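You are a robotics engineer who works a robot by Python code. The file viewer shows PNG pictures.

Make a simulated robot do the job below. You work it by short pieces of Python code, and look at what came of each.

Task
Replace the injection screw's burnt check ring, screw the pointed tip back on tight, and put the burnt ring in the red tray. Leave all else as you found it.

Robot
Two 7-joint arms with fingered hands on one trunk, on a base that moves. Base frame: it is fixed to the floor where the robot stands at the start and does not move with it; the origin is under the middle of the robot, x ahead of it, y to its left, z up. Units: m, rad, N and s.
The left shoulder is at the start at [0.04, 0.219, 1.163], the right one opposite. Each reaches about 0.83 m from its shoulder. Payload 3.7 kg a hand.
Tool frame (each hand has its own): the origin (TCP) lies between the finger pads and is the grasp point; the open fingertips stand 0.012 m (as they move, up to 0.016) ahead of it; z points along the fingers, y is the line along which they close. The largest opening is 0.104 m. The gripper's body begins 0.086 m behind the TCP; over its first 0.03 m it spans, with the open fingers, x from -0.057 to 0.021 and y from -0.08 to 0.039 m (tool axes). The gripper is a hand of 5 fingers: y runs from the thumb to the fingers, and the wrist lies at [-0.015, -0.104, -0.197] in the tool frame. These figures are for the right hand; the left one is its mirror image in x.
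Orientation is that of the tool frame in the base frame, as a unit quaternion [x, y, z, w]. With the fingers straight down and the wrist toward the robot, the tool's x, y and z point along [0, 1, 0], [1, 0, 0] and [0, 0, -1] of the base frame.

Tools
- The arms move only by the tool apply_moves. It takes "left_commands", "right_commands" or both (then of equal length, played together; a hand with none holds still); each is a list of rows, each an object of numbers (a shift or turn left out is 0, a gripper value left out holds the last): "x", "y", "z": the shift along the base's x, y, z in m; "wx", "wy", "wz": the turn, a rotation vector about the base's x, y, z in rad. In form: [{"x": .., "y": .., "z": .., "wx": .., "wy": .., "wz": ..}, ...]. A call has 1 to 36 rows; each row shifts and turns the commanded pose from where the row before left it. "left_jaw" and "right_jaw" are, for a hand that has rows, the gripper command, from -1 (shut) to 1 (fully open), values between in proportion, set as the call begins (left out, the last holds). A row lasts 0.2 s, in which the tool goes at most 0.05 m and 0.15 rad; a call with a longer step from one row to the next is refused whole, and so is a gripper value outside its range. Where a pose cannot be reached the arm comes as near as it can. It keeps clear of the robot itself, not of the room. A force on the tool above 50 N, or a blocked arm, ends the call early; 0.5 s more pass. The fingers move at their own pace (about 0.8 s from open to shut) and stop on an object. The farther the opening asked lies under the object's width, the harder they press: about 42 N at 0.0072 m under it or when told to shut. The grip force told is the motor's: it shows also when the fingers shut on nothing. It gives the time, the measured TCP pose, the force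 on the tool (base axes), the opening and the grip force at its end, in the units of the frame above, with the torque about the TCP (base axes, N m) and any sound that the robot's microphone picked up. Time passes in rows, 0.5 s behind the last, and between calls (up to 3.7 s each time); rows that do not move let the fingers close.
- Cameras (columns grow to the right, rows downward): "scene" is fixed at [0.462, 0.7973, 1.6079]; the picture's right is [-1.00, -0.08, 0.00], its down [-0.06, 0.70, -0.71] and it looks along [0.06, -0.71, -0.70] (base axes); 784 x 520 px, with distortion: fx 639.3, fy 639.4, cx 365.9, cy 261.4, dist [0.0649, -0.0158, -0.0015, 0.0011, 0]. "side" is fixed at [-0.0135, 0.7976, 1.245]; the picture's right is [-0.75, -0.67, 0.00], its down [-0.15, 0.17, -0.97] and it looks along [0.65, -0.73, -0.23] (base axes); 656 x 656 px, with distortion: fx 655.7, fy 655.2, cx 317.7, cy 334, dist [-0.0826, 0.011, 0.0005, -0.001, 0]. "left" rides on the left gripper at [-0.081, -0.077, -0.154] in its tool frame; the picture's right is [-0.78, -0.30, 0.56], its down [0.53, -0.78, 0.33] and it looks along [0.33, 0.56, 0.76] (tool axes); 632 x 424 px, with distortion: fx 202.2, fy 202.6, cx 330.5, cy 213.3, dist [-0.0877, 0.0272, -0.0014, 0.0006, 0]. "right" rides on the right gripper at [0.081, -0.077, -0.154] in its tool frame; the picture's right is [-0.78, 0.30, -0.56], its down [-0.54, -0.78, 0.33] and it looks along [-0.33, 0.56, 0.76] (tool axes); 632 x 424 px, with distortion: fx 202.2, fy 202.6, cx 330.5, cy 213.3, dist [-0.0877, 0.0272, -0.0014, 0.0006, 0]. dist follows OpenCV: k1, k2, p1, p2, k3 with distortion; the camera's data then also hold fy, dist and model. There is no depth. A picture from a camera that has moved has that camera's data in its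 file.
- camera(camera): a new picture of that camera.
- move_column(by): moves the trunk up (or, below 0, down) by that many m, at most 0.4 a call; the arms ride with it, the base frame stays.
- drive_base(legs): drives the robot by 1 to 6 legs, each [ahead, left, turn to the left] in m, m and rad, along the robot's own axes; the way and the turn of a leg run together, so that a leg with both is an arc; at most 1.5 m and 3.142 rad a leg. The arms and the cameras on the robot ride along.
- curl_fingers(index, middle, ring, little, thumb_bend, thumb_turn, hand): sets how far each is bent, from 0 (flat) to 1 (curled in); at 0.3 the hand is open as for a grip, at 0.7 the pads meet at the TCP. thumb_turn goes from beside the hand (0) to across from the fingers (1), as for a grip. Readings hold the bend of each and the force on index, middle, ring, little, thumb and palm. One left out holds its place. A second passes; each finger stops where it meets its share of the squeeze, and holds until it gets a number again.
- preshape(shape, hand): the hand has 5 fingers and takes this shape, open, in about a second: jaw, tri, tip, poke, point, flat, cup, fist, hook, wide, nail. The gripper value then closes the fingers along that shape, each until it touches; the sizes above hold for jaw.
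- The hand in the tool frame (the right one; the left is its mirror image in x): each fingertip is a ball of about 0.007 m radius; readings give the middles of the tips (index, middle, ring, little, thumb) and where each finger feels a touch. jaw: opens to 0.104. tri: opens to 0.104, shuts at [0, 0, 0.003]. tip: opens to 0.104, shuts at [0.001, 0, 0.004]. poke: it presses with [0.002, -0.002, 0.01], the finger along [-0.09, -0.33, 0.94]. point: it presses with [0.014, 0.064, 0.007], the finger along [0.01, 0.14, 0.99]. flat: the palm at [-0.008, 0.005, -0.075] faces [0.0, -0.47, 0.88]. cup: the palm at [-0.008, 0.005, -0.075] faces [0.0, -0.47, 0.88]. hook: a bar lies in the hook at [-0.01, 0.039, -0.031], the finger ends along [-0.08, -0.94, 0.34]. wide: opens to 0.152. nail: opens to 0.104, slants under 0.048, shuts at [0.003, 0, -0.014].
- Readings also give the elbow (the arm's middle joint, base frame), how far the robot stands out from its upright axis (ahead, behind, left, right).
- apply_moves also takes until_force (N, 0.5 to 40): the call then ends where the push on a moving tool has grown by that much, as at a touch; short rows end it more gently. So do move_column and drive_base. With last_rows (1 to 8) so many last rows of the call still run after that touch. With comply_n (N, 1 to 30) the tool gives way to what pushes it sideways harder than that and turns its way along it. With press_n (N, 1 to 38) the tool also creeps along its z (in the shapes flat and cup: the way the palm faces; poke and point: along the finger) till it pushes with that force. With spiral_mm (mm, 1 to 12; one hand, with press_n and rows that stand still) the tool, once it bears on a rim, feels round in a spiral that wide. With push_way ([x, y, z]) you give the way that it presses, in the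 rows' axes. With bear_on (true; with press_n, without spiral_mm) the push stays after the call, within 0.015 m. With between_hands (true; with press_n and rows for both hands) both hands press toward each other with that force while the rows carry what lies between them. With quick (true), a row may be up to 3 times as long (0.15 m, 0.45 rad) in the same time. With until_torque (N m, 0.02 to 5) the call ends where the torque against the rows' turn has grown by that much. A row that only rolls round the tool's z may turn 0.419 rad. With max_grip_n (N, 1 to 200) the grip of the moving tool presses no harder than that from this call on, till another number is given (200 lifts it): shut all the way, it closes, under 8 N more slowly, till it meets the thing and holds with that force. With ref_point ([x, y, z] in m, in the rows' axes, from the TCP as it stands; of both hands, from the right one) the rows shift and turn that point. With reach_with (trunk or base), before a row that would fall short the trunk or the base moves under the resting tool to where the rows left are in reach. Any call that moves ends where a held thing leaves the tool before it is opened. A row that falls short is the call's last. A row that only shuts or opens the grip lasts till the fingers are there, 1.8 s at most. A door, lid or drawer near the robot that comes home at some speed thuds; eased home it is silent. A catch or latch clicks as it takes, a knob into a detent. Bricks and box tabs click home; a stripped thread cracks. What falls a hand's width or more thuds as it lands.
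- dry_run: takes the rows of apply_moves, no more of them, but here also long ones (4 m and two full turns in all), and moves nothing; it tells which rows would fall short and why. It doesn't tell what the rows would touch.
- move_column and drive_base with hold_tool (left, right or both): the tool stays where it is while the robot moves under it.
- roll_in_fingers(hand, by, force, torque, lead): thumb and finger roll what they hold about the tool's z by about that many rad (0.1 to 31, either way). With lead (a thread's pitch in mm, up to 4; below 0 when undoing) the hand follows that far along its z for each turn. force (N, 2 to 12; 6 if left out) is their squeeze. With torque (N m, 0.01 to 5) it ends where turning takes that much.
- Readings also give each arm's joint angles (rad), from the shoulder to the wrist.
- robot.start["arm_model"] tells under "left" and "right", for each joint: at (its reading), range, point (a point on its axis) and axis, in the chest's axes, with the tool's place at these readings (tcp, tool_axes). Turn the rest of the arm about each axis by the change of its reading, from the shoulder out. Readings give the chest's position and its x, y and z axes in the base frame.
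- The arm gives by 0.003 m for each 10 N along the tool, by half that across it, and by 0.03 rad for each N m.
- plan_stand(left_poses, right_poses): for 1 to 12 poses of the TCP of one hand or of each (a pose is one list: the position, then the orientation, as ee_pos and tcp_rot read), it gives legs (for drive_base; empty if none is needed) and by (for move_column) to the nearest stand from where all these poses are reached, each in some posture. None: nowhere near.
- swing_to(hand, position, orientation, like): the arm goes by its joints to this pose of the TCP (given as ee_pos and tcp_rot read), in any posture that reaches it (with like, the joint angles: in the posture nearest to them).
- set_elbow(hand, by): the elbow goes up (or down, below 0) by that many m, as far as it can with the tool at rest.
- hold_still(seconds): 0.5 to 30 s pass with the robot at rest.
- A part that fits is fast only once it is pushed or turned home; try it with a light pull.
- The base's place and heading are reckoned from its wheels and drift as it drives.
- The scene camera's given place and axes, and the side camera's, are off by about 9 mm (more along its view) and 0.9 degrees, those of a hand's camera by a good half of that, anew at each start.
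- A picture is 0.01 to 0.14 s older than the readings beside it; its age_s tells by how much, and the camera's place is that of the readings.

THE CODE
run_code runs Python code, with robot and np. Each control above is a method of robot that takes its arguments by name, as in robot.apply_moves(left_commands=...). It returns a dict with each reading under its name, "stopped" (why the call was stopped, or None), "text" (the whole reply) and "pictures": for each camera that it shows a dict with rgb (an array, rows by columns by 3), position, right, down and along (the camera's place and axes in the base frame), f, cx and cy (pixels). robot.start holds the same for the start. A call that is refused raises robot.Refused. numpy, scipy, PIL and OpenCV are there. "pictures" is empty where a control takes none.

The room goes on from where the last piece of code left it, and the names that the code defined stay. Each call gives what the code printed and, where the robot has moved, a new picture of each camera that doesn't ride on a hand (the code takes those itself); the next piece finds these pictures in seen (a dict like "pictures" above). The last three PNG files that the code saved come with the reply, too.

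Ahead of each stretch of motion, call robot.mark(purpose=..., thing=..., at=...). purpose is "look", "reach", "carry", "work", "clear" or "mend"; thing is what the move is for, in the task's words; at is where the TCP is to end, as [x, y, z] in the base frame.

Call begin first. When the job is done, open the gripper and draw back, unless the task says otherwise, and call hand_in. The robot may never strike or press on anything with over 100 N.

Request:
begin()

```text
The code runs in /workdir/runs/start0.
clock: 0.0
left_ee_pos: [0.2893, 0.4106, 1.1924]
left_tcp_rot: [0.707, 0.707, 0.0, 0.0]
left_wrist_force: [0.7, 0.9, 0.7]
left_torque: [0.03, 0.03, 0.04]
left_grip_width: 0.1037
left_grasp_force: 0.0
left_shape: jaw
left_bend: [0.3, 0.3, 0.3, 0.3, 0.3, 0.97]
left_finger forces: [0.1, 0.1, 0.0, 0.1, 0.0, 0.0]
left_fingertips: [[-0.0059, 0.058, 0.0034], [0.0111, 0.0592, 0.0041], [0.0276, 0.06, -0.0005], [0.0433, 0.0568, -0.0188], [0.0, -0.0591, 0.0015]]
left_joint angles: [1.005, 1.995, -0.302, 2.1, 1.957, -1.447, 0.365]
left_elbow: [-0.0571, 0.5133, 1.2447]
right_ee_pos: [0.2954, 0.0192, 1.2142]
right_tcp_rot: [0.709, 0.706, 0.001, -0.001]
right_wrist_force: [-0.1, 0.5, -0.6]
right_torque: [0.03, -0.01, -0.01]
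right_grip_width: 0.1037
right_grasp_force: 0.1
right_shape: jaw
right_bend: [0.3, 0.3, 0.3, 0.3, 0.3, 0.97]
right_finger forces: [0.0, 0.1, 0.0, 0.1, 0.0, 0.0]
right_fingertips: [[0.0059, 0.0577, 0.003], [-0.01, 0.059, 0.0033], [-0.0273, 0.0583, -0.0002], [-0.0432, 0.0571, -0.0198], [0.0001, -0.0588, 0.0016]]
right_joint angles: [2.318, 0.257, -1.292, 1.997, -1.351, 1.803, -1.358]
right_elbow: [0.2661, -0.2808, 1.3801]
trunk travel left (down, up): [-0.4, 0.071]
robot x, y, heading: [-0.0002, 0.0002, 0.003]
stands out: [0.37, 0.345, 0.587, 0.342]
chest position: [0.0002, 0.0026, 1.1626]
chest axes: [[1.0, 0.0, -0.0002], [0.0, 1.0, -0.0019], [0.0002, 0.0019, 1.0]]
at 0 s; pictures: scene, side
```

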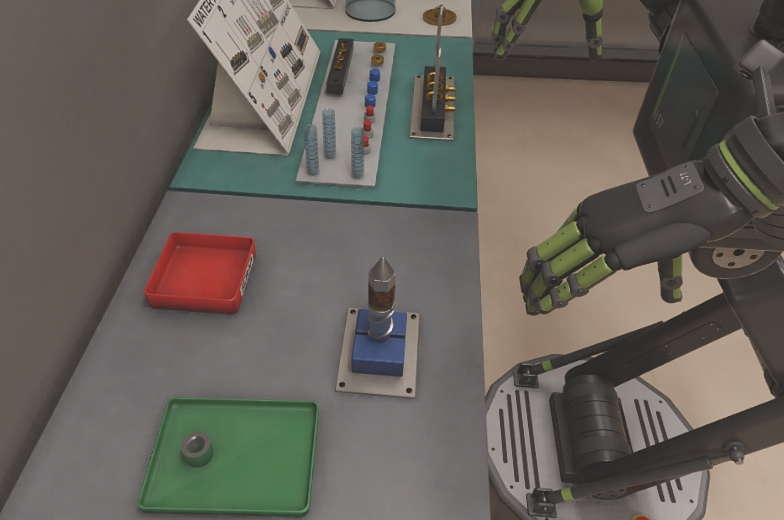

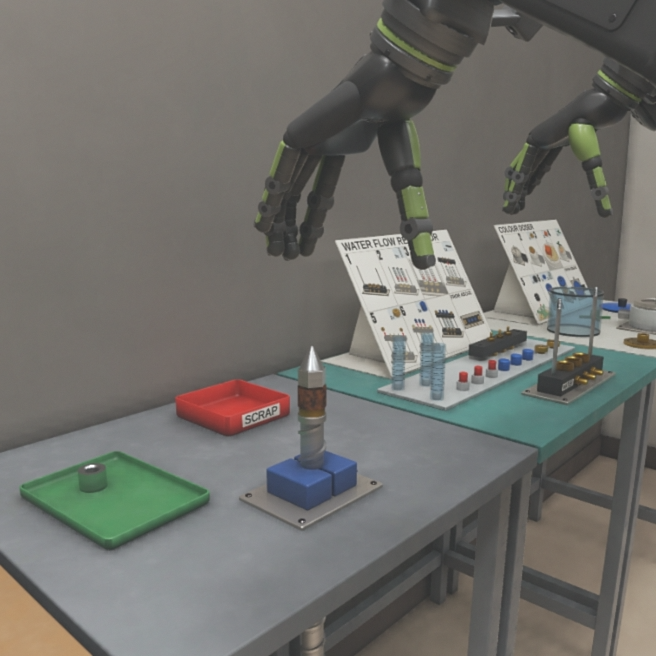

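```python
import numpy as np, cv2, json
from PIL import Image
s=robot.start
print(s.keys())
for k,v in s['pictures'].items():
    print(k,{a:b for a,b in v.items() if a!='rgb'})
print(s['arm_model'])
def crop(p,box,scale,name):
    im=Image.fromarray(np.asarray(p['rgb']).astype(np.uint8)).crop(box)
    im=im.resize((im.width*scale,im.height*scale),Image.BICUBIC); im.save(name)
crop(s['pictures']['scene'],(320,240,440,410),6,'a.png')
crop(s['pictures']['side'],(230,330,400,540),5,'b.png')
L=robot.camera(camera='left'); R=robot.camera(camera='right')
print(L.keys())
pl=L['pictures']['left']; pr=R['pictures']['right']
Image.fromarray(np.vstack([pl['rgb'],pr['rgb']])).resize((1264,1696),Image.BICUBIC).save('c.png')
print({a:b for a,b in pl.items() if a!='rgb'})
print({a:b for a,b in pr.items() if a!='rgb'})
```

```text
dict_keys(['stopped', 'text', 'clock', 'left_ee_pos', 'left_tcp_rot', 'left_wrist_force', 'left_torque', 'left_grip_width', 'left_grasp_force', 'left_shape', 'left_bend', 'left_finger forces', 'left_fingertips', 'left_joint angles', 'left_elbow', 'right_ee_pos', 'right_tcp_rot', 'right_wrist_force', 'right_torque', 'right_grip_width', 'right_grasp_force', 'right_shape', 'right_bend', 'right_finger forces', 'right_fingertips', 'right_joint angles', 'right_elbow', 'trunk travel left (down, up)', 'robot x, y, heading', 'stands out', 'chest position', 'chest axes', 'pictures', 'arm_model'])
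scene {'position': array([0.462 , 0.7973, 1.6079]), 'right': array([-0.9965, -0.083 ,  0.    ]), 'down': array([-0.0582,  0.6986, -0.7131]), 'along': array([ 0.0592, -0.7106, -0.7011]), 'f': 639.3, 'cx': 365.9, 'cy': 261.4, 'fy': 639.4, 'dist': array([ 0.0649, -0.0158, -0.0015,  0.0011,  0.    ]), 'model': 'radial', 'age_s': 0.046}
right {'position': array([0.2168, 0.1002, 1.3695]), 'right': array([ 0.2958, -0.7779,  0.5545]), 'down': array([-0.7774, -0.5333, -0.3335]), 'along': array([ 0.5551, -0.3325, -0.7625]), 'f': 202.2, 'cx': 330.5, 'cy': 213.3, 'fy': 202.6, 'dist': array([-0.0877,  0.0272, -0.0014,  0.0006,  0.    ]), 'model': 'radial', 'age_s': 0.019}
left {'position': array([0.2122, 0.3284, 1.3461]), 'right': array([-0.296 , -0.7762, -0.5566]), 'down': array([-0.7764,  0.5349, -0.3333]), 'along': array([ 0.5564,  0.3335, -0.761 ]), 'f': 202.2, 'cx': 330.5, 'cy': 213.3, 'fy': 202.6, 'dist': array([-0.0877,  0.0272, -0.0014,  0.0006,  0.    ]), 'model': 'radial', 'age_s': 0.029}
side {'position': array([-0.0135,  0.7976,  1.245 ]), 'right': array([-0.7457, -0.6663,  0.    ]), 'down': array([-0.1535,  0.1718, -0.9731]), 'along': array([ 0.6484, -0.7256, -0.2304]), 'f': 655.7, 'cx': 317.7, 'cy': 334.0, 'fy': 655.2, 'dist': array([-0.0826,  0.011 ,  0.0005, -0.001 ,  0.    ]), 'model': 'radial', 'age_s': 0.054}
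{'left': {'at': [1.00496, 1.99474, -0.30142, 2.10033, 1.95617, -1.44723, 0.36512], 'range': [[-1.15192, 2.96706], [-0.40143, 2.56563], [-2.56563, 2.56563], [0.03491, 2.51327], [-2.86234, 2.86234], [-2.00713, 2.00713], [-3.00197, 3.00197]], 'point': [[0.0398, 0.1484, 0.0009], [0.0398, 0.2169, 0.001], [0.0067, 0.3036, 0.0222], [-0.0556, 0.5083, 0.0847], [0.0222, 0.4919, 0.1382], [0.1844, 0.4211, 0.2295], [0.2175, 0.4212, 0.1856]], 'axis': [[0.0, -1.0, -0.0019], [0.536, -0.0016, 0.8442], [0.3473, -0.911, -0.2222], [0.5756, 0.3942, -0.7164], [-0.8143, 0.3559, -0.4585], [-0.2851, -0.9334, -0.218], [-0.6021, -0.0026, 0.7985]], 'slides': [False, False, False, False, False, False, False], 'tcp': [0.2889, 0.4067, 0.0322], 'tool_axes': [[0.0, 1.0, 0.0032], [1.0, 0.0, 0.0003], [0.0003, 0.0032, -1.0]]}, 'right': {'at': [2.31745, 0.25587, -1.29172, 1.99666, -1.35123, 1.8031, -1.35839], 'range': [[-1.15192, 2.96706], [-0.40143, 2.56563], [-2.56563, 2.56563], [0.03491, 2.51327], [-2.86234, 2.86234], [-2.00713, 2.00713], [-3.00197, 3.00197]], 'point': [[0.0398, -0.1528, 0.0003], [0.0398, -0.2213, 0.0002], [0.1074, -0.2455, 0.0627], [0.2648, -0.2834, 0.2159], [0.2495, -0.1912, 0.2369], [0.1895, -0.0018, 0.2498], [0.2226, -0.0016, 0.2059]], 'axis': [[0.0, -1.0, -0.0019], [0.6793, 0.0014, -0.7339], [0.71, -0.2543, 0.6567], [-0.7041, -0.2677, 0.6577], [-0.3011, 0.9514, 0.0648], [-0.781, -0.207, -0.5892], [0.6017, 0.0029, -0.7987]], 'slides': [False, False, False, False, False, False, False], 'tcp': [0.294, 0.014, 0.0527], 'tool_axes': [[0.0013, 1.0, 0.0047], [1.0, -0.0013, -0.0001], [-0.0001, 0.0047, -1.0]]}}
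dict_keys(['stopped', 'text', 'taken', 'pictures'])
{'position': array([0.2122, 0.3284, 1.3461]), 'right': array([-0.296 , -0.7762, -0.5566]), 'down': array([-0.7764,  0.5349, -0.3333]), 'along': array([ 0.5564,  0.3335, -0.761 ]), 'f': 202.2, 'cx': 330.5, 'cy': 213.3, 'fy': 202.6, 'dist': array([-0.0877,  0.0272, -0.0014,  0.0006,  0.    ]), 'model': 'radial', 'age_s': 0.029}
{'position': array([0.2168, 0.1002, 1.3695]), 'right': array([ 0.2958, -0.7779,  0.5545]), 'down': array([-0.7774, -0.5333, -0.3335]), 'along': array([ 0.5551, -0.3325, -0.7625]), 'f': 202.2, 'cx': 330.5, 'cy': 213.3, 'fy': 202.6, 'dist': array([-0.0877,  0.0272, -0.0014,  0.0006,  0.    ]), 'model': 'radial', 'age_s': 0.019}
at 0 s; pictures: a.png, b.png, c.png
```

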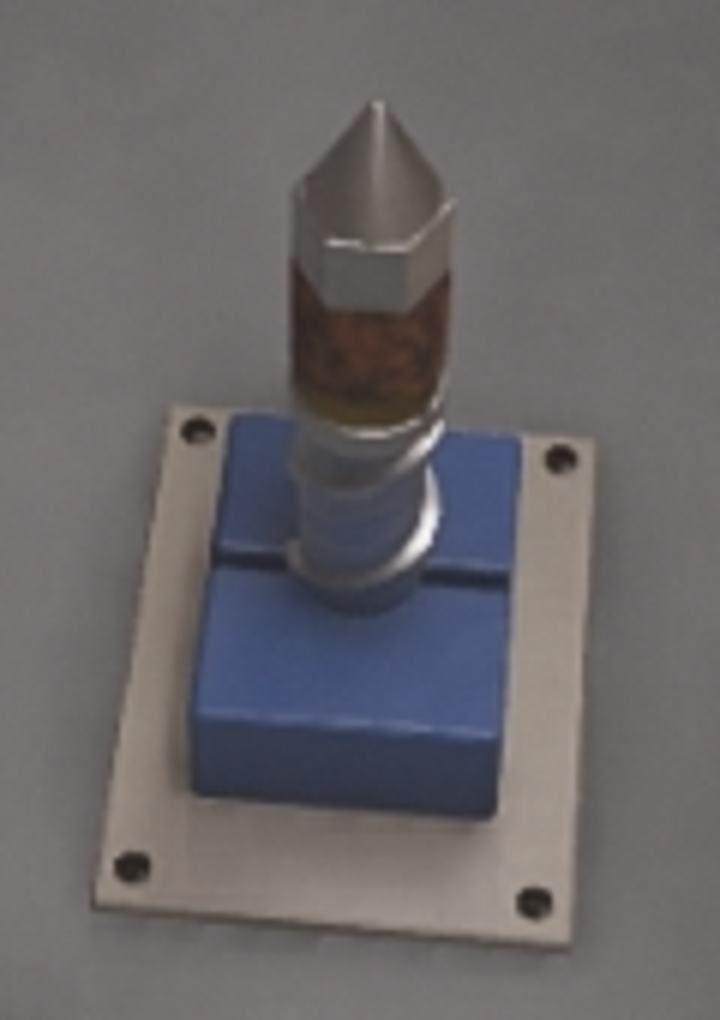

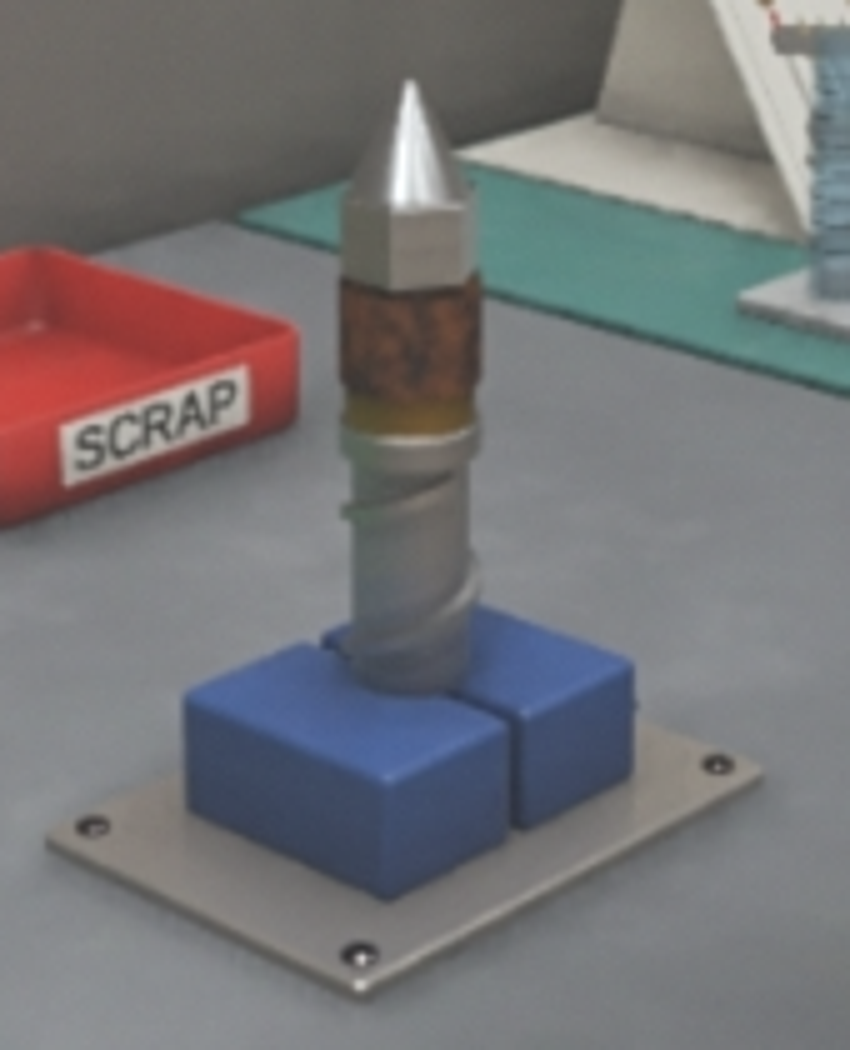

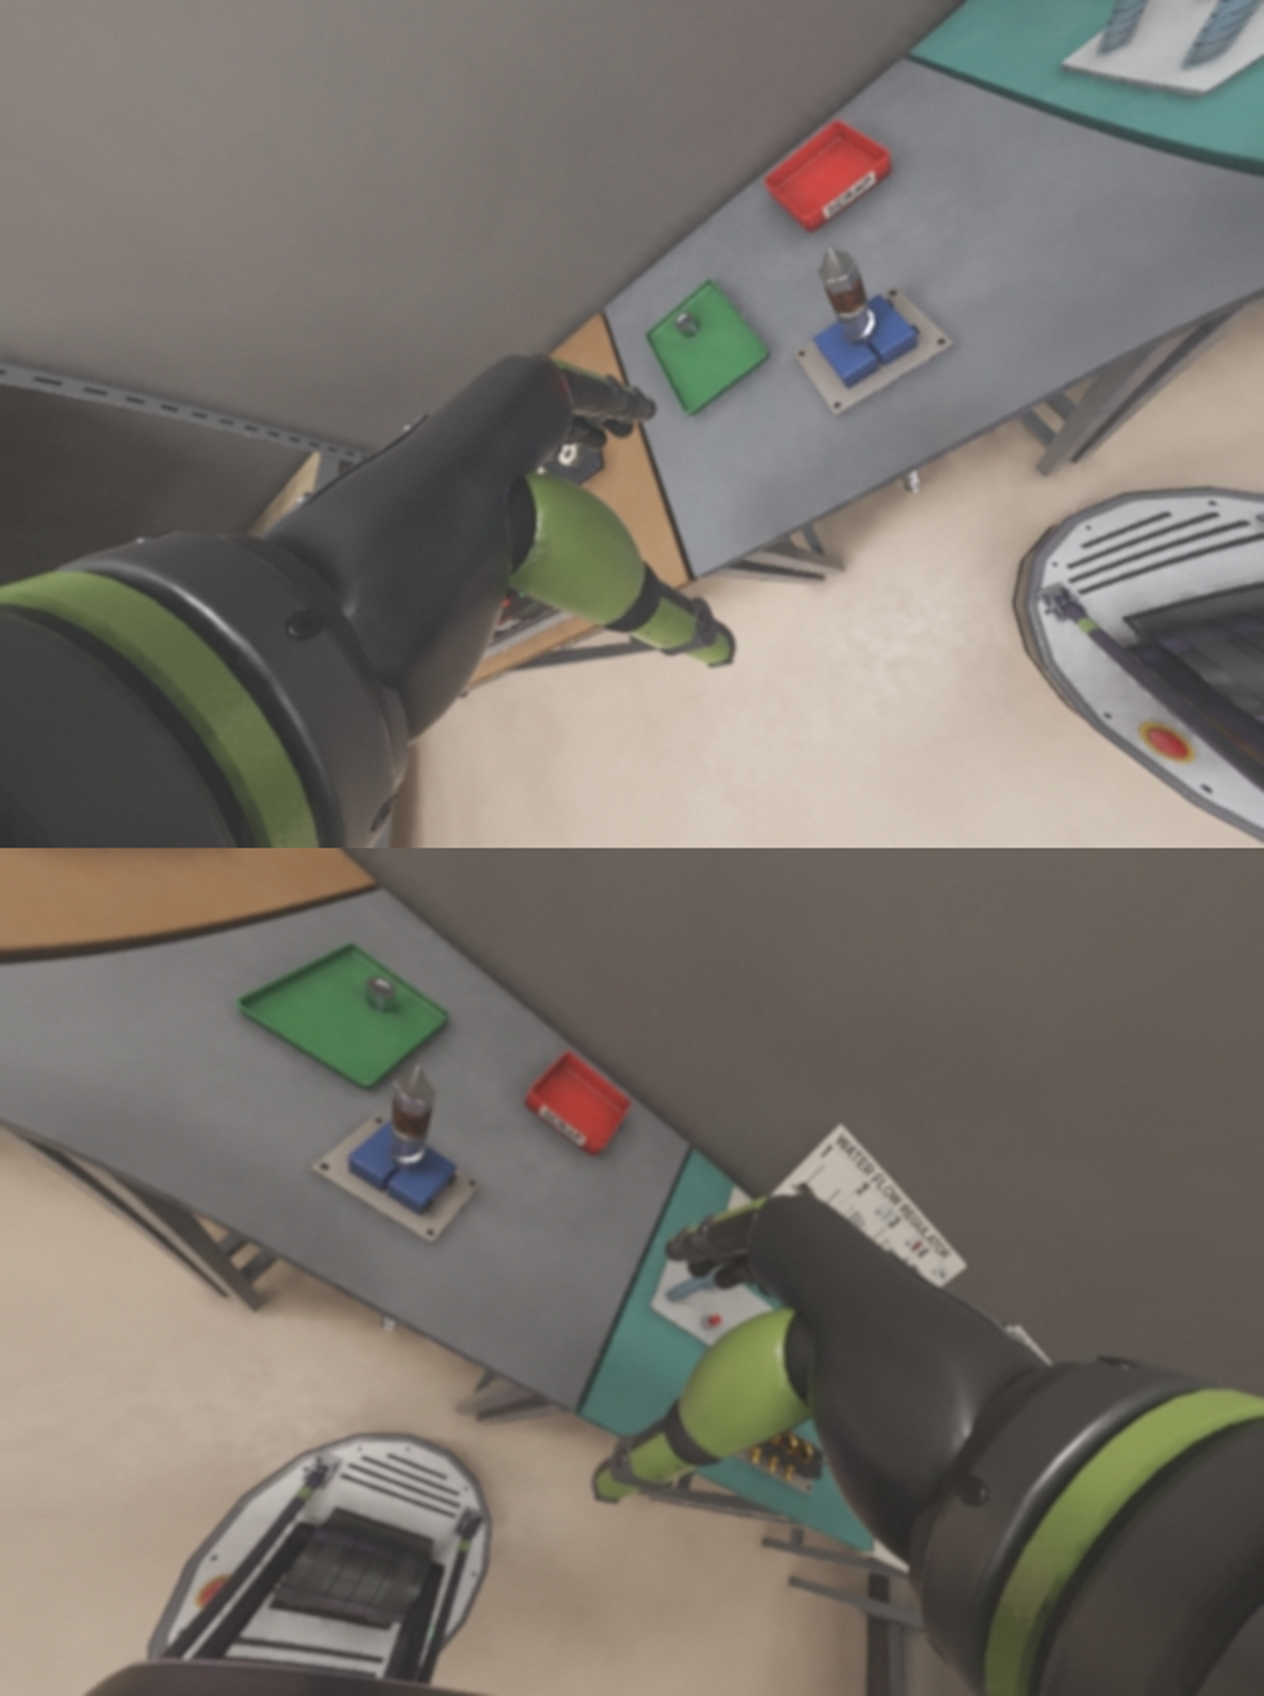

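```python
from scipy.spatial.transform import Rotation as Rot
from PIL import ImageDraw
P0=dict(s['pictures']); P0['left']=pl; P0['right']=pr
def KD(p): return np.array([[p['f'],0,p['cx']],[0,p.get('fy',p['f']),p['cy']],[0,0,1.]]),np.array(p['dist'],float)
def Rm(p):
    M=np.array([p['right'],p['down'],p['along']],float)
    U,_,V=np.linalg.svd(M); return U@V
def ray(p,uv):
    K,D=KD(p); xy=cv2.undistortPointsIter(np.array([[uv]],float),K,D,None,None,(cv2.TERM_CRITERIA_COUNT|cv2.TERM_CRITERIA_EPS,100,1e-10))[0,0]
    d=Rm(p).T@np.array([xy[0],xy[1],1]); return np.array(p['position'],float),d/np.linalg.norm(d)
def proj(p,X):
    K,D=KD(p); X=np.atleast_2d(np.array(X,float)); Xc=(X-p['position'])@Rm(p).T
    return cv2.projectPoints(Xc,np.zeros(3),np.zeros(3),K,D)[0].reshape(-1,2)
def tri(obs):
    A=np.zeros((3,3));b=np.zeros(3)
    for p,uv in obs:
        o,d=ray(p,uv); M=np.eye(3)-np.outer(d,d); A+=M;b+=M@o
    X=np.linalg.solve(A,b)
    return X,[np.round(proj(p,X)[0]-uv,1) for p,uv in obs]
def onz(p,uv,z):
    o,d=ray(p,uv); return o+d*(z-o[2])/d[2]
def zoom(p,box,scale,name=None,pts=None,grid=10):
    im=Image.fromarray(np.asarray(p['rgb']).astype(np.uint8)).crop(box)
    im=im.resize((im.width*scale,im.height*scale),Image.BICUBIC)
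    d=ImageDraw.Draw(im)
    if grid:
        for u in range((box[0]//grid+1)*grid,box[2],grid):
            x=(u-box[0]+.5)*scale; d.line([x,0,x,8],fill=(255,255,0)); d.text((x+2,8),str(u),fill=(255,255,0))
        for v in range((box[1]//grid+1)*grid,box[3],grid):
            y=(v-box[1]+.5)*scale; d.line([0,y,8,y],fill=(255,255,0)); d.text((10,y-5),str(v),fill=(255,255,0))
    if pts is not None:
        for u,v in pts:
            x=(u-box[0]+.5)*scale;y=(v-box[1]+.5)*scale
            d.ellipse([x-2,y-2,x+2,y+2],fill=(255,0,255))
    if name: im.save(name)
    return im
def cat(ims,name):
    W=sum(i.width for i in ims);H=max(i.height for i in ims)
    o=Image.new('RGB',(W,H));x=0
    for i in ims:o.paste(i,(x,0));x+=i.width
    o.save(name)
cat([zoom(pl,(390,110,485,215),8),zoom(pr,(150,100,245,205),8)],'a.png')
cat([zoom(P0['scene'],(165,420,230,480),10),zoom(P0['side'],(60,450,125,510),10)],'b.png')
cat([zoom(pl,(315,130,395,215),8),zoom(pr,(110,40,230,130),7)],'c.png')
```

```text
at 0 s; pictures: a.png, b.png, c.png
```

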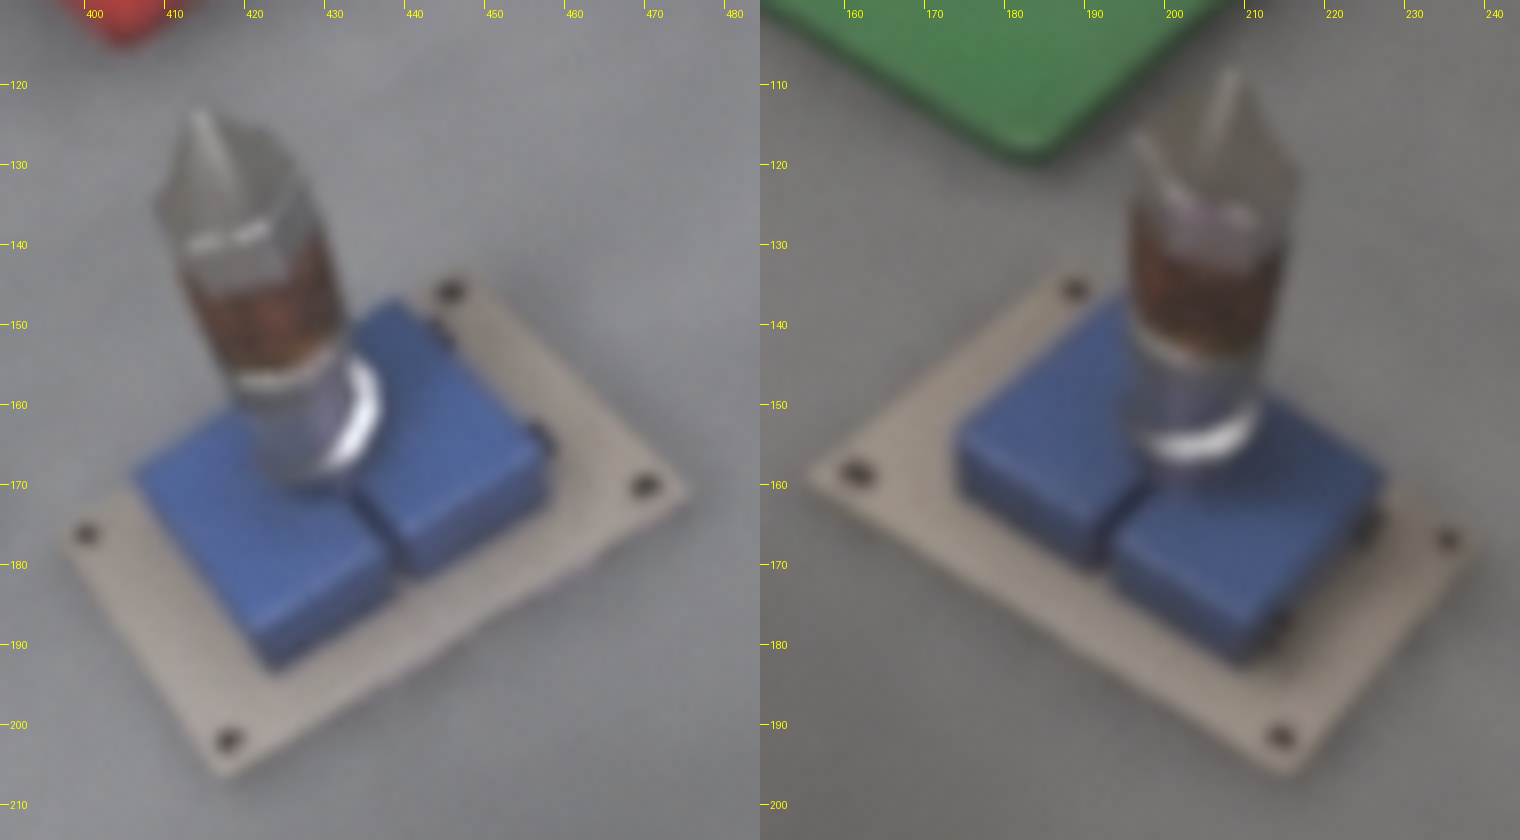

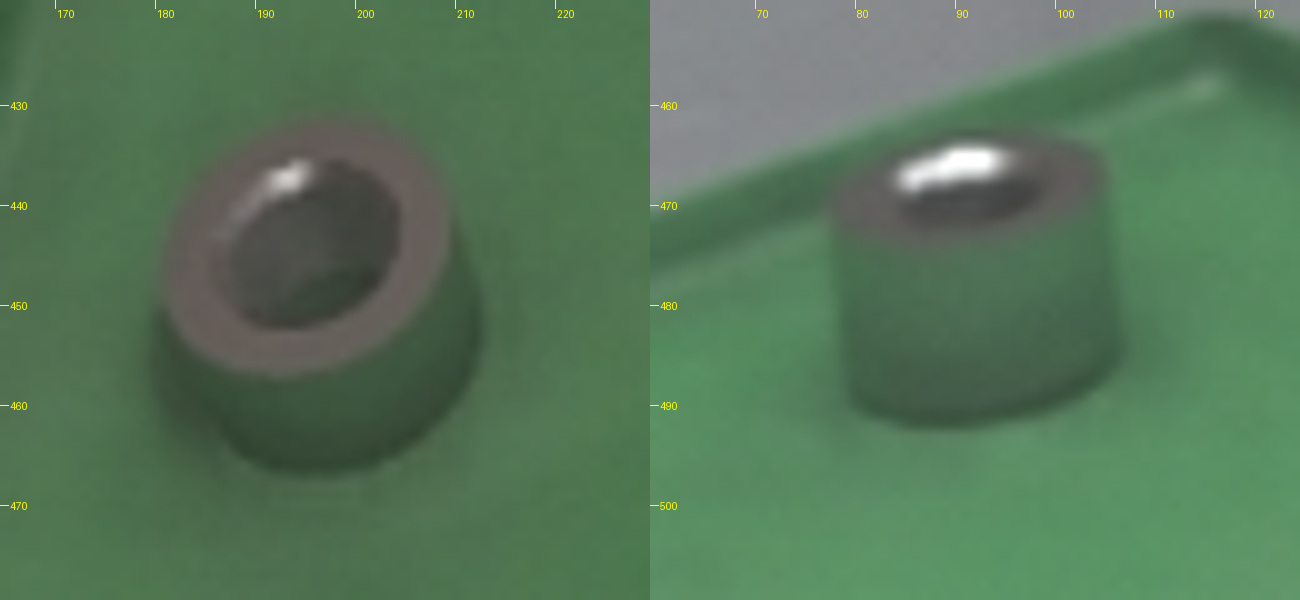

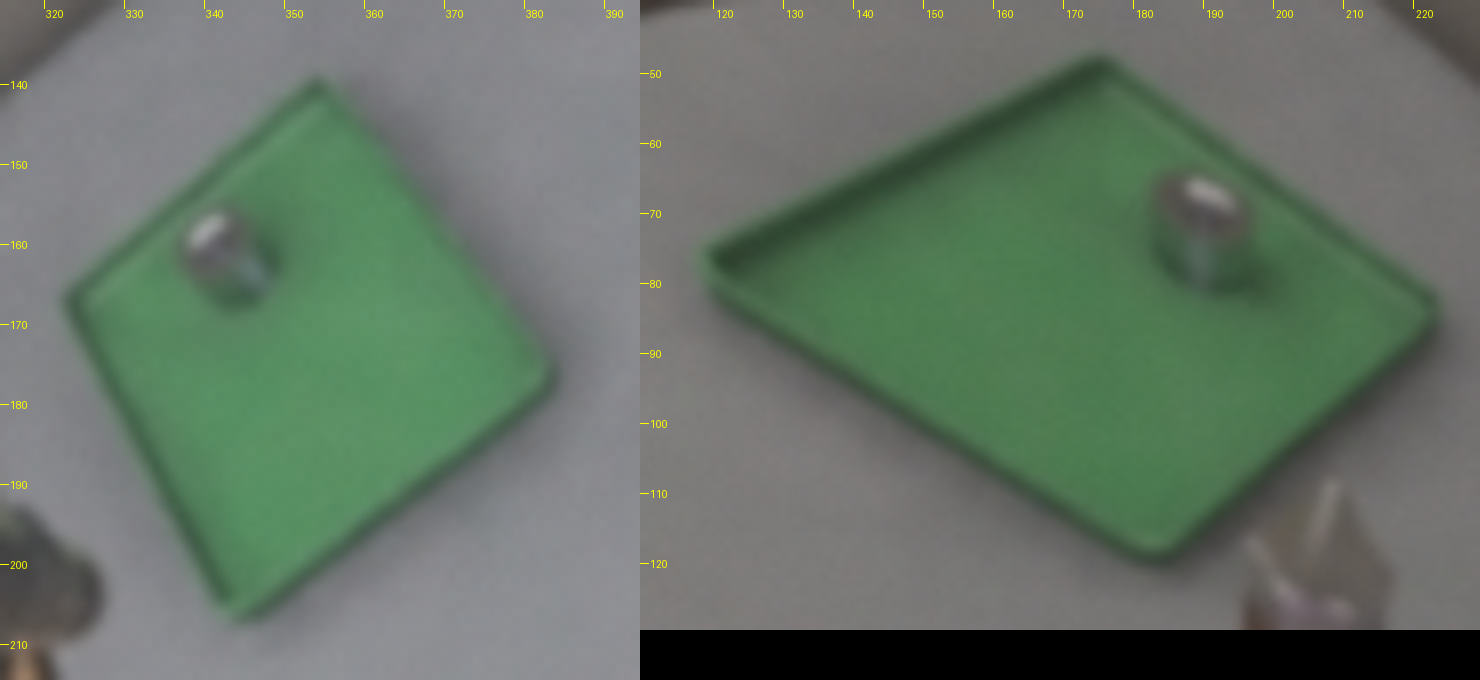

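```python
obs={'A':{'scene':(352.5,311.2),'left':(445.9,146.0),'right':(235.6,167.0)},
'B':{'scene':(413.0,316.0),'side':(372.9,482.5),'left':(470.1,170.2),'right':(214.6,191.6)},
'C':{'scene':(341.3,383.8),'side':(247.9,494.7),'left':(400.4,176.4),'right':(188.9,135.8)},
'D':{'scene':(408.5,389.8),'side':(301.3,520.5),'left':(418.1,202.1),'right':(161.8,158.8)},
'apex':{'scene':(382.3,256.3),'side':(311.3,345.5),'left':(414.4,123.5),'right':(208.5,108.0)},
'ring':{'scene':(195.3,444.0),'side':(91.3,468.6),'left':(341,160),'right':(190,68.8)}}
for k,o in obs.items():
    X,r=tri([(P0[c],np.array(uv)) for c,uv in o.items()]); print(k,X.round(4),r)
    X,r=tri([(P0[c],np.array(uv)) for c,uv in o.items() if c in('left','right')]); print('   hands',X.round(4),r)
def tips(r,h):
    return np.array(r[h+'_ee_pos'])+Rot.from_quat(r[h+'_tcp_rot']).apply(np.array(r[h+'_fingertips']))
T=np.vstack([tips(s,'left'),tips(s,'right')])
cat([zoom(P0['side'],(240,160,460,290),5,pts=proj(P0['side'],T)),zoom(P0['side'],(490,130,630,230),5,pts=proj(P0['side'],T))],'a.png')
cat([zoom(P0['scene'],(505,230,700,330),5,pts=proj(P0['scene'],T)),zoom(P0['scene'],(480,0,620,70),5,pts=proj(P0['scene'],T))],'b.png')
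cat([zoom(pl,(270,170,390,350),5,pts=proj(pl,T[:5])),zoom(pr,(280,160,400,340),5,pts=proj(pr,T[5:]))],'c.png')
```

```text
A [0.5252 0.1809 0.8848] [array([5.4, 5. ]), array([-1., -2.]), array([ 2.4, -0.5])]
   hands [0.5167 0.1839 0.8888] [array([-0.1, -0.2]), array([-0.1,  0.2])]
B [0.4383 0.1816 0.8777] [array([3.4, 7.5]), array([ 3. , -4.3]), array([-1.5, -1.1]), array([2.9, 0. ])]
   hands [0.4289 0.1846 0.8892] [array([-0.1, -0.1]), array([-0.1,  0.1])]
C [0.5297 0.3103 0.8777] [array([4.6, 8.8]), array([ 3.5, -3.7]), array([-1.3, -1.2]), array([3.3, 0.2])]
   hands [0.5163 0.3098 0.8903] [array([-0.1, -0.1]), array([-0.1,  0.1])]
D [0.4397 0.311  0.8772] [array([4.3, 8.2]), array([ 4.1, -4.3]), array([-1.2, -1.3]), array([ 3.4, -0. ])]
   hands [0.4304 0.3108 0.8878] [array([-0.1, -0.1]), array([-0.1,  0.1])]
apex [0.4839 0.2462 1.0595] [array([3.3, 9. ]), array([ 3.4, -3.4]), array([-1.7, -2.1]), array([3.6, 0.4])]
   hands [0.475  0.2477 1.0636] [array([-0.4, -0.5]), array([-0.3,  0.5])]
ring [0.6928 0.4258 0.9003] [array([ 4.8, 10.2]), array([ 2.4, -3.7]), array([-1. , -1.1]), array([3.1, 1. ])]
   hands [0.6751 0.4223 0.9123] [array([-0.2, -0.3]), array([-0.2,  0.4])]
at 0 s; pictures: a.png, b.png, c.png
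```

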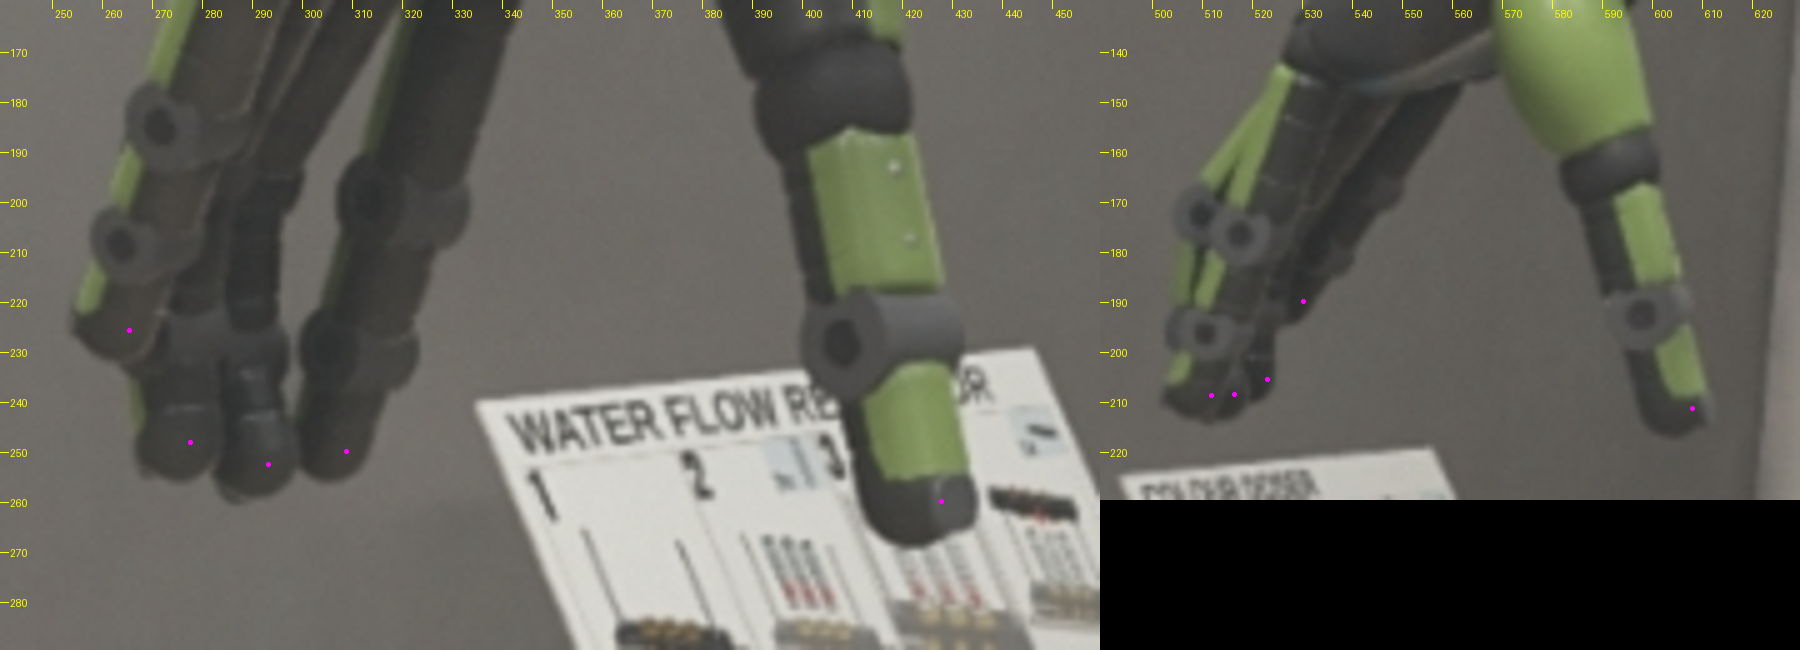

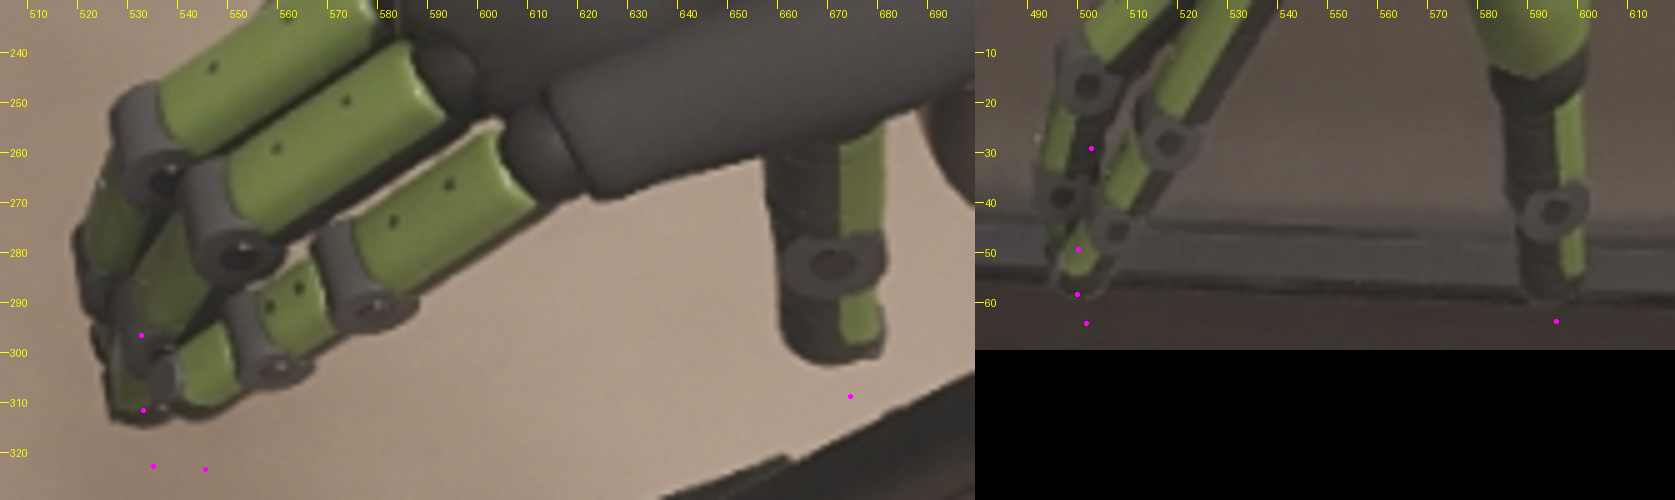

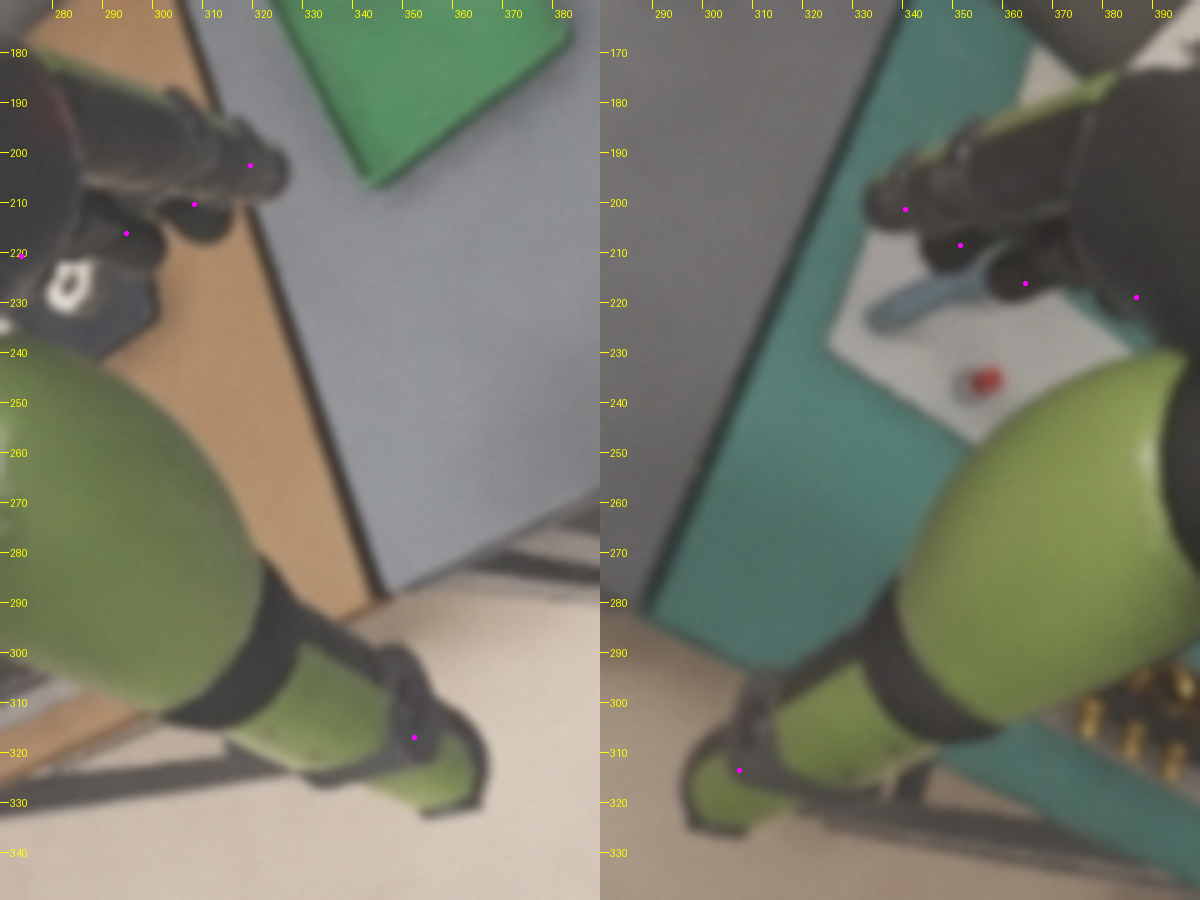

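```python
from scipy.optimize import least_squares
CN=['scene','side','left','right']
OB=[]  # (cam name, picture, point name or known xyz, uv, sigma)
for k,o in obs.items():
    for c,uv in o.items(): OB.append((c,P0[c],k,np.array(uv),0.4 if k not in('ring','apex') else 0.7))
for c,i,uv,sg in [('side',0,(305.5,248.5),1.2),('side',1,(290.5,251.5),1.2),('side',2,(275,247.5),1.2),('side',3,(262,224),1.2),('side',4,(422,259.5),1.5),('side',9,(604,211),1.2),('side',5,(509.5,208.5),1.5),
 ('scene',4,(670.5,294),1.5),('scene',3,(545,306.5),1.5),('scene',2,(533,307.5),1.5),('scene',9,(593,53.5),1.5),('scene',5,(500,53),1.5),
 ('left',0,(321.5,203.5),1.2),('left',1,(310,212),1.2),('left',2,(296.5,218.5),1.2),('left',4,(358,322),3),
 ('right',5,(338,200),1.2),('right',6,(349,208),1.2),('right',7,(362,213.5),1.2),('right',9,(304,325),3)]:
    OB.append((c,P0[c],T[i].copy(),np.array(uv),sg))
CORR={c:np.zeros(6) for c in CN}
def fix(c,p,x=None):
    x=CORR[c] if x is None else x
    R=Rm(p); q={k:v for k,v in p.items()}
    q['position']=np.array(p['position'])+R.T@x[:3]
    R2=Rot.from_rotvec(x[3:]).as_matrix()@R
    q['right'],q['down'],q['along']=R2
    return q
PT={}
def BA(verbose=True,extra=None):
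    names=sorted({o[2] for o in OB if isinstance(o[2],str)})
    for n in names:
        if n not in PT: PT[n]=tri([(fix(o[0],o[1]),o[3]) for o in OB if isinstance(o[2],str) and o[2]==n])[0]
    x0=np.concatenate([CORR[c] for c in CN]+[PT[n] for n in names])
    def f(x):
        C={c:x[6*i:6*i+6] for i,c in enumerate(CN)}; X={n:x[24+3*i:27+3*i] for i,n in enumerate(names)}
        r=[];cache={}
        for c,p,n,uv,sg in OB:
            if id(p) not in cache: cache[id(p)]=fix(c,p,C[c])
            r+=list((proj(cache[id(p)],X[n] if isinstance(n,str) else n)[0]-uv)/sg)
        for c in CN:
            k=1 if c in('scene','side') else .6
            r+=list(C[c][:3]/(np.array([.005,.005,.008])*k))+list(C[c][3:]/(.01*k))
        zz=np.array([X[n][2] for n in 'ABCD']); r+=list((zz-zz.mean())/.0003)
        if extra: r+=list(extra(X))
        return np.array(r)
    so=least_squares(f,x0,x_scale=.001,loss='soft_l1',f_scale=2)
    cov=np.linalg.inv(so.jac.T@so.jac); sd=np.sqrt(np.diag(cov))
    for i,c in enumerate(CN): CORR[c]=so.x[6*i:6*i+6]
    for i,n in enumerate(names):
        PT[n]=so.x[24+3*i:27+3*i]
        if verbose: print(n,PT[n].round(4),sd[24+3*i:27+3*i].round(4))
    if verbose:
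        for c in CN: print(c,CORR[c].round(4))
        rr=so.fun[:2*len(OB)].reshape(-1,2)
        print([(o[0],o[2] if isinstance(o[2],str) else 'k',tuple((r*o[4]).round(1))) for o,r in zip(OB,rr) if np.abs(r).max()>1.5])
BA()
print(np.mean([PT[n] for n in 'ABCD'],0))
F={c:fix(c,P0[c]) for c in CN}
ax=PT['apex'].copy()
pts=[[ax[0],ax[1],z] for z in np.arange(.88,1.07,.01)]
zoom(F['side'],(280,335,345,480),10,'a.png',pts=proj(F['side'],pts),grid=5)
print(np.c_[np.array(pts)[:,2],proj(F['side'],pts)].round(3))
zoom(F['scene'],(355,248,410,350),12,'b.png',pts=proj(F['scene'],pts),grid=5)
```

```text
A [0.5308 0.1799 0.8691] [0.0018 0.0016 0.002 ]
B [0.4397 0.1813 0.8691] [0.0014 0.0015 0.0019]
C [0.5331 0.3106 0.8692] [0.0018 0.0014 0.002 ]
D [0.4419 0.312  0.869 ] [0.0014 0.0013 0.0019]
apex [0.486  0.246  1.0536] [0.0013 0.0012 0.0013]
ring [0.6985 0.4264 0.8917] [0.0027 0.0017 0.0025]
scene [-0.0024  0.0094 -0.0034  0.0072 -0.0054  0.0031]
side [ 0.0035  0.0019 -0.0045 -0.0011  0.0015  0.0002]
left [-0.002  -0.0014  0.0027 -0.0017  0.001  -0.0055]
right [ 0.0022 -0.0002  0.0045  0.0059 -0.0041 -0.0035]
[('right', 'k', (np.float64(-0.4), np.float64(-9.6)))]
[0.48638098 0.24594037 0.86912142]
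[[  0.88  311.797 480.786]
 [  0.89  311.781 473.416]
 [  0.9   311.764 465.995]
 [  0.91  311.747 458.523]
 [  0.92  311.73  451.001]
 [  0.93  311.713 443.428]
 [  0.94  311.696 435.805]
 [  0.95  311.678 428.131]
 [  0.96  311.66  420.407]
 [  0.97  311.643 412.632]
 [  0.98  311.625 404.807]
 [  0.99  311.606 396.931]
 [  1.    311.588 389.006]
 [  1.01  311.57  381.03 ]
 [  1.02  311.551 373.004]
 [  1.03  311.532 364.927]
 [  1.04  311.513 356.802]
 [  1.05  311.494 348.626]
 [  1.06  311.475 340.401]
 [  1.07  311.456 332.127]]
at 0 s; pictures: a.png, b.png
```

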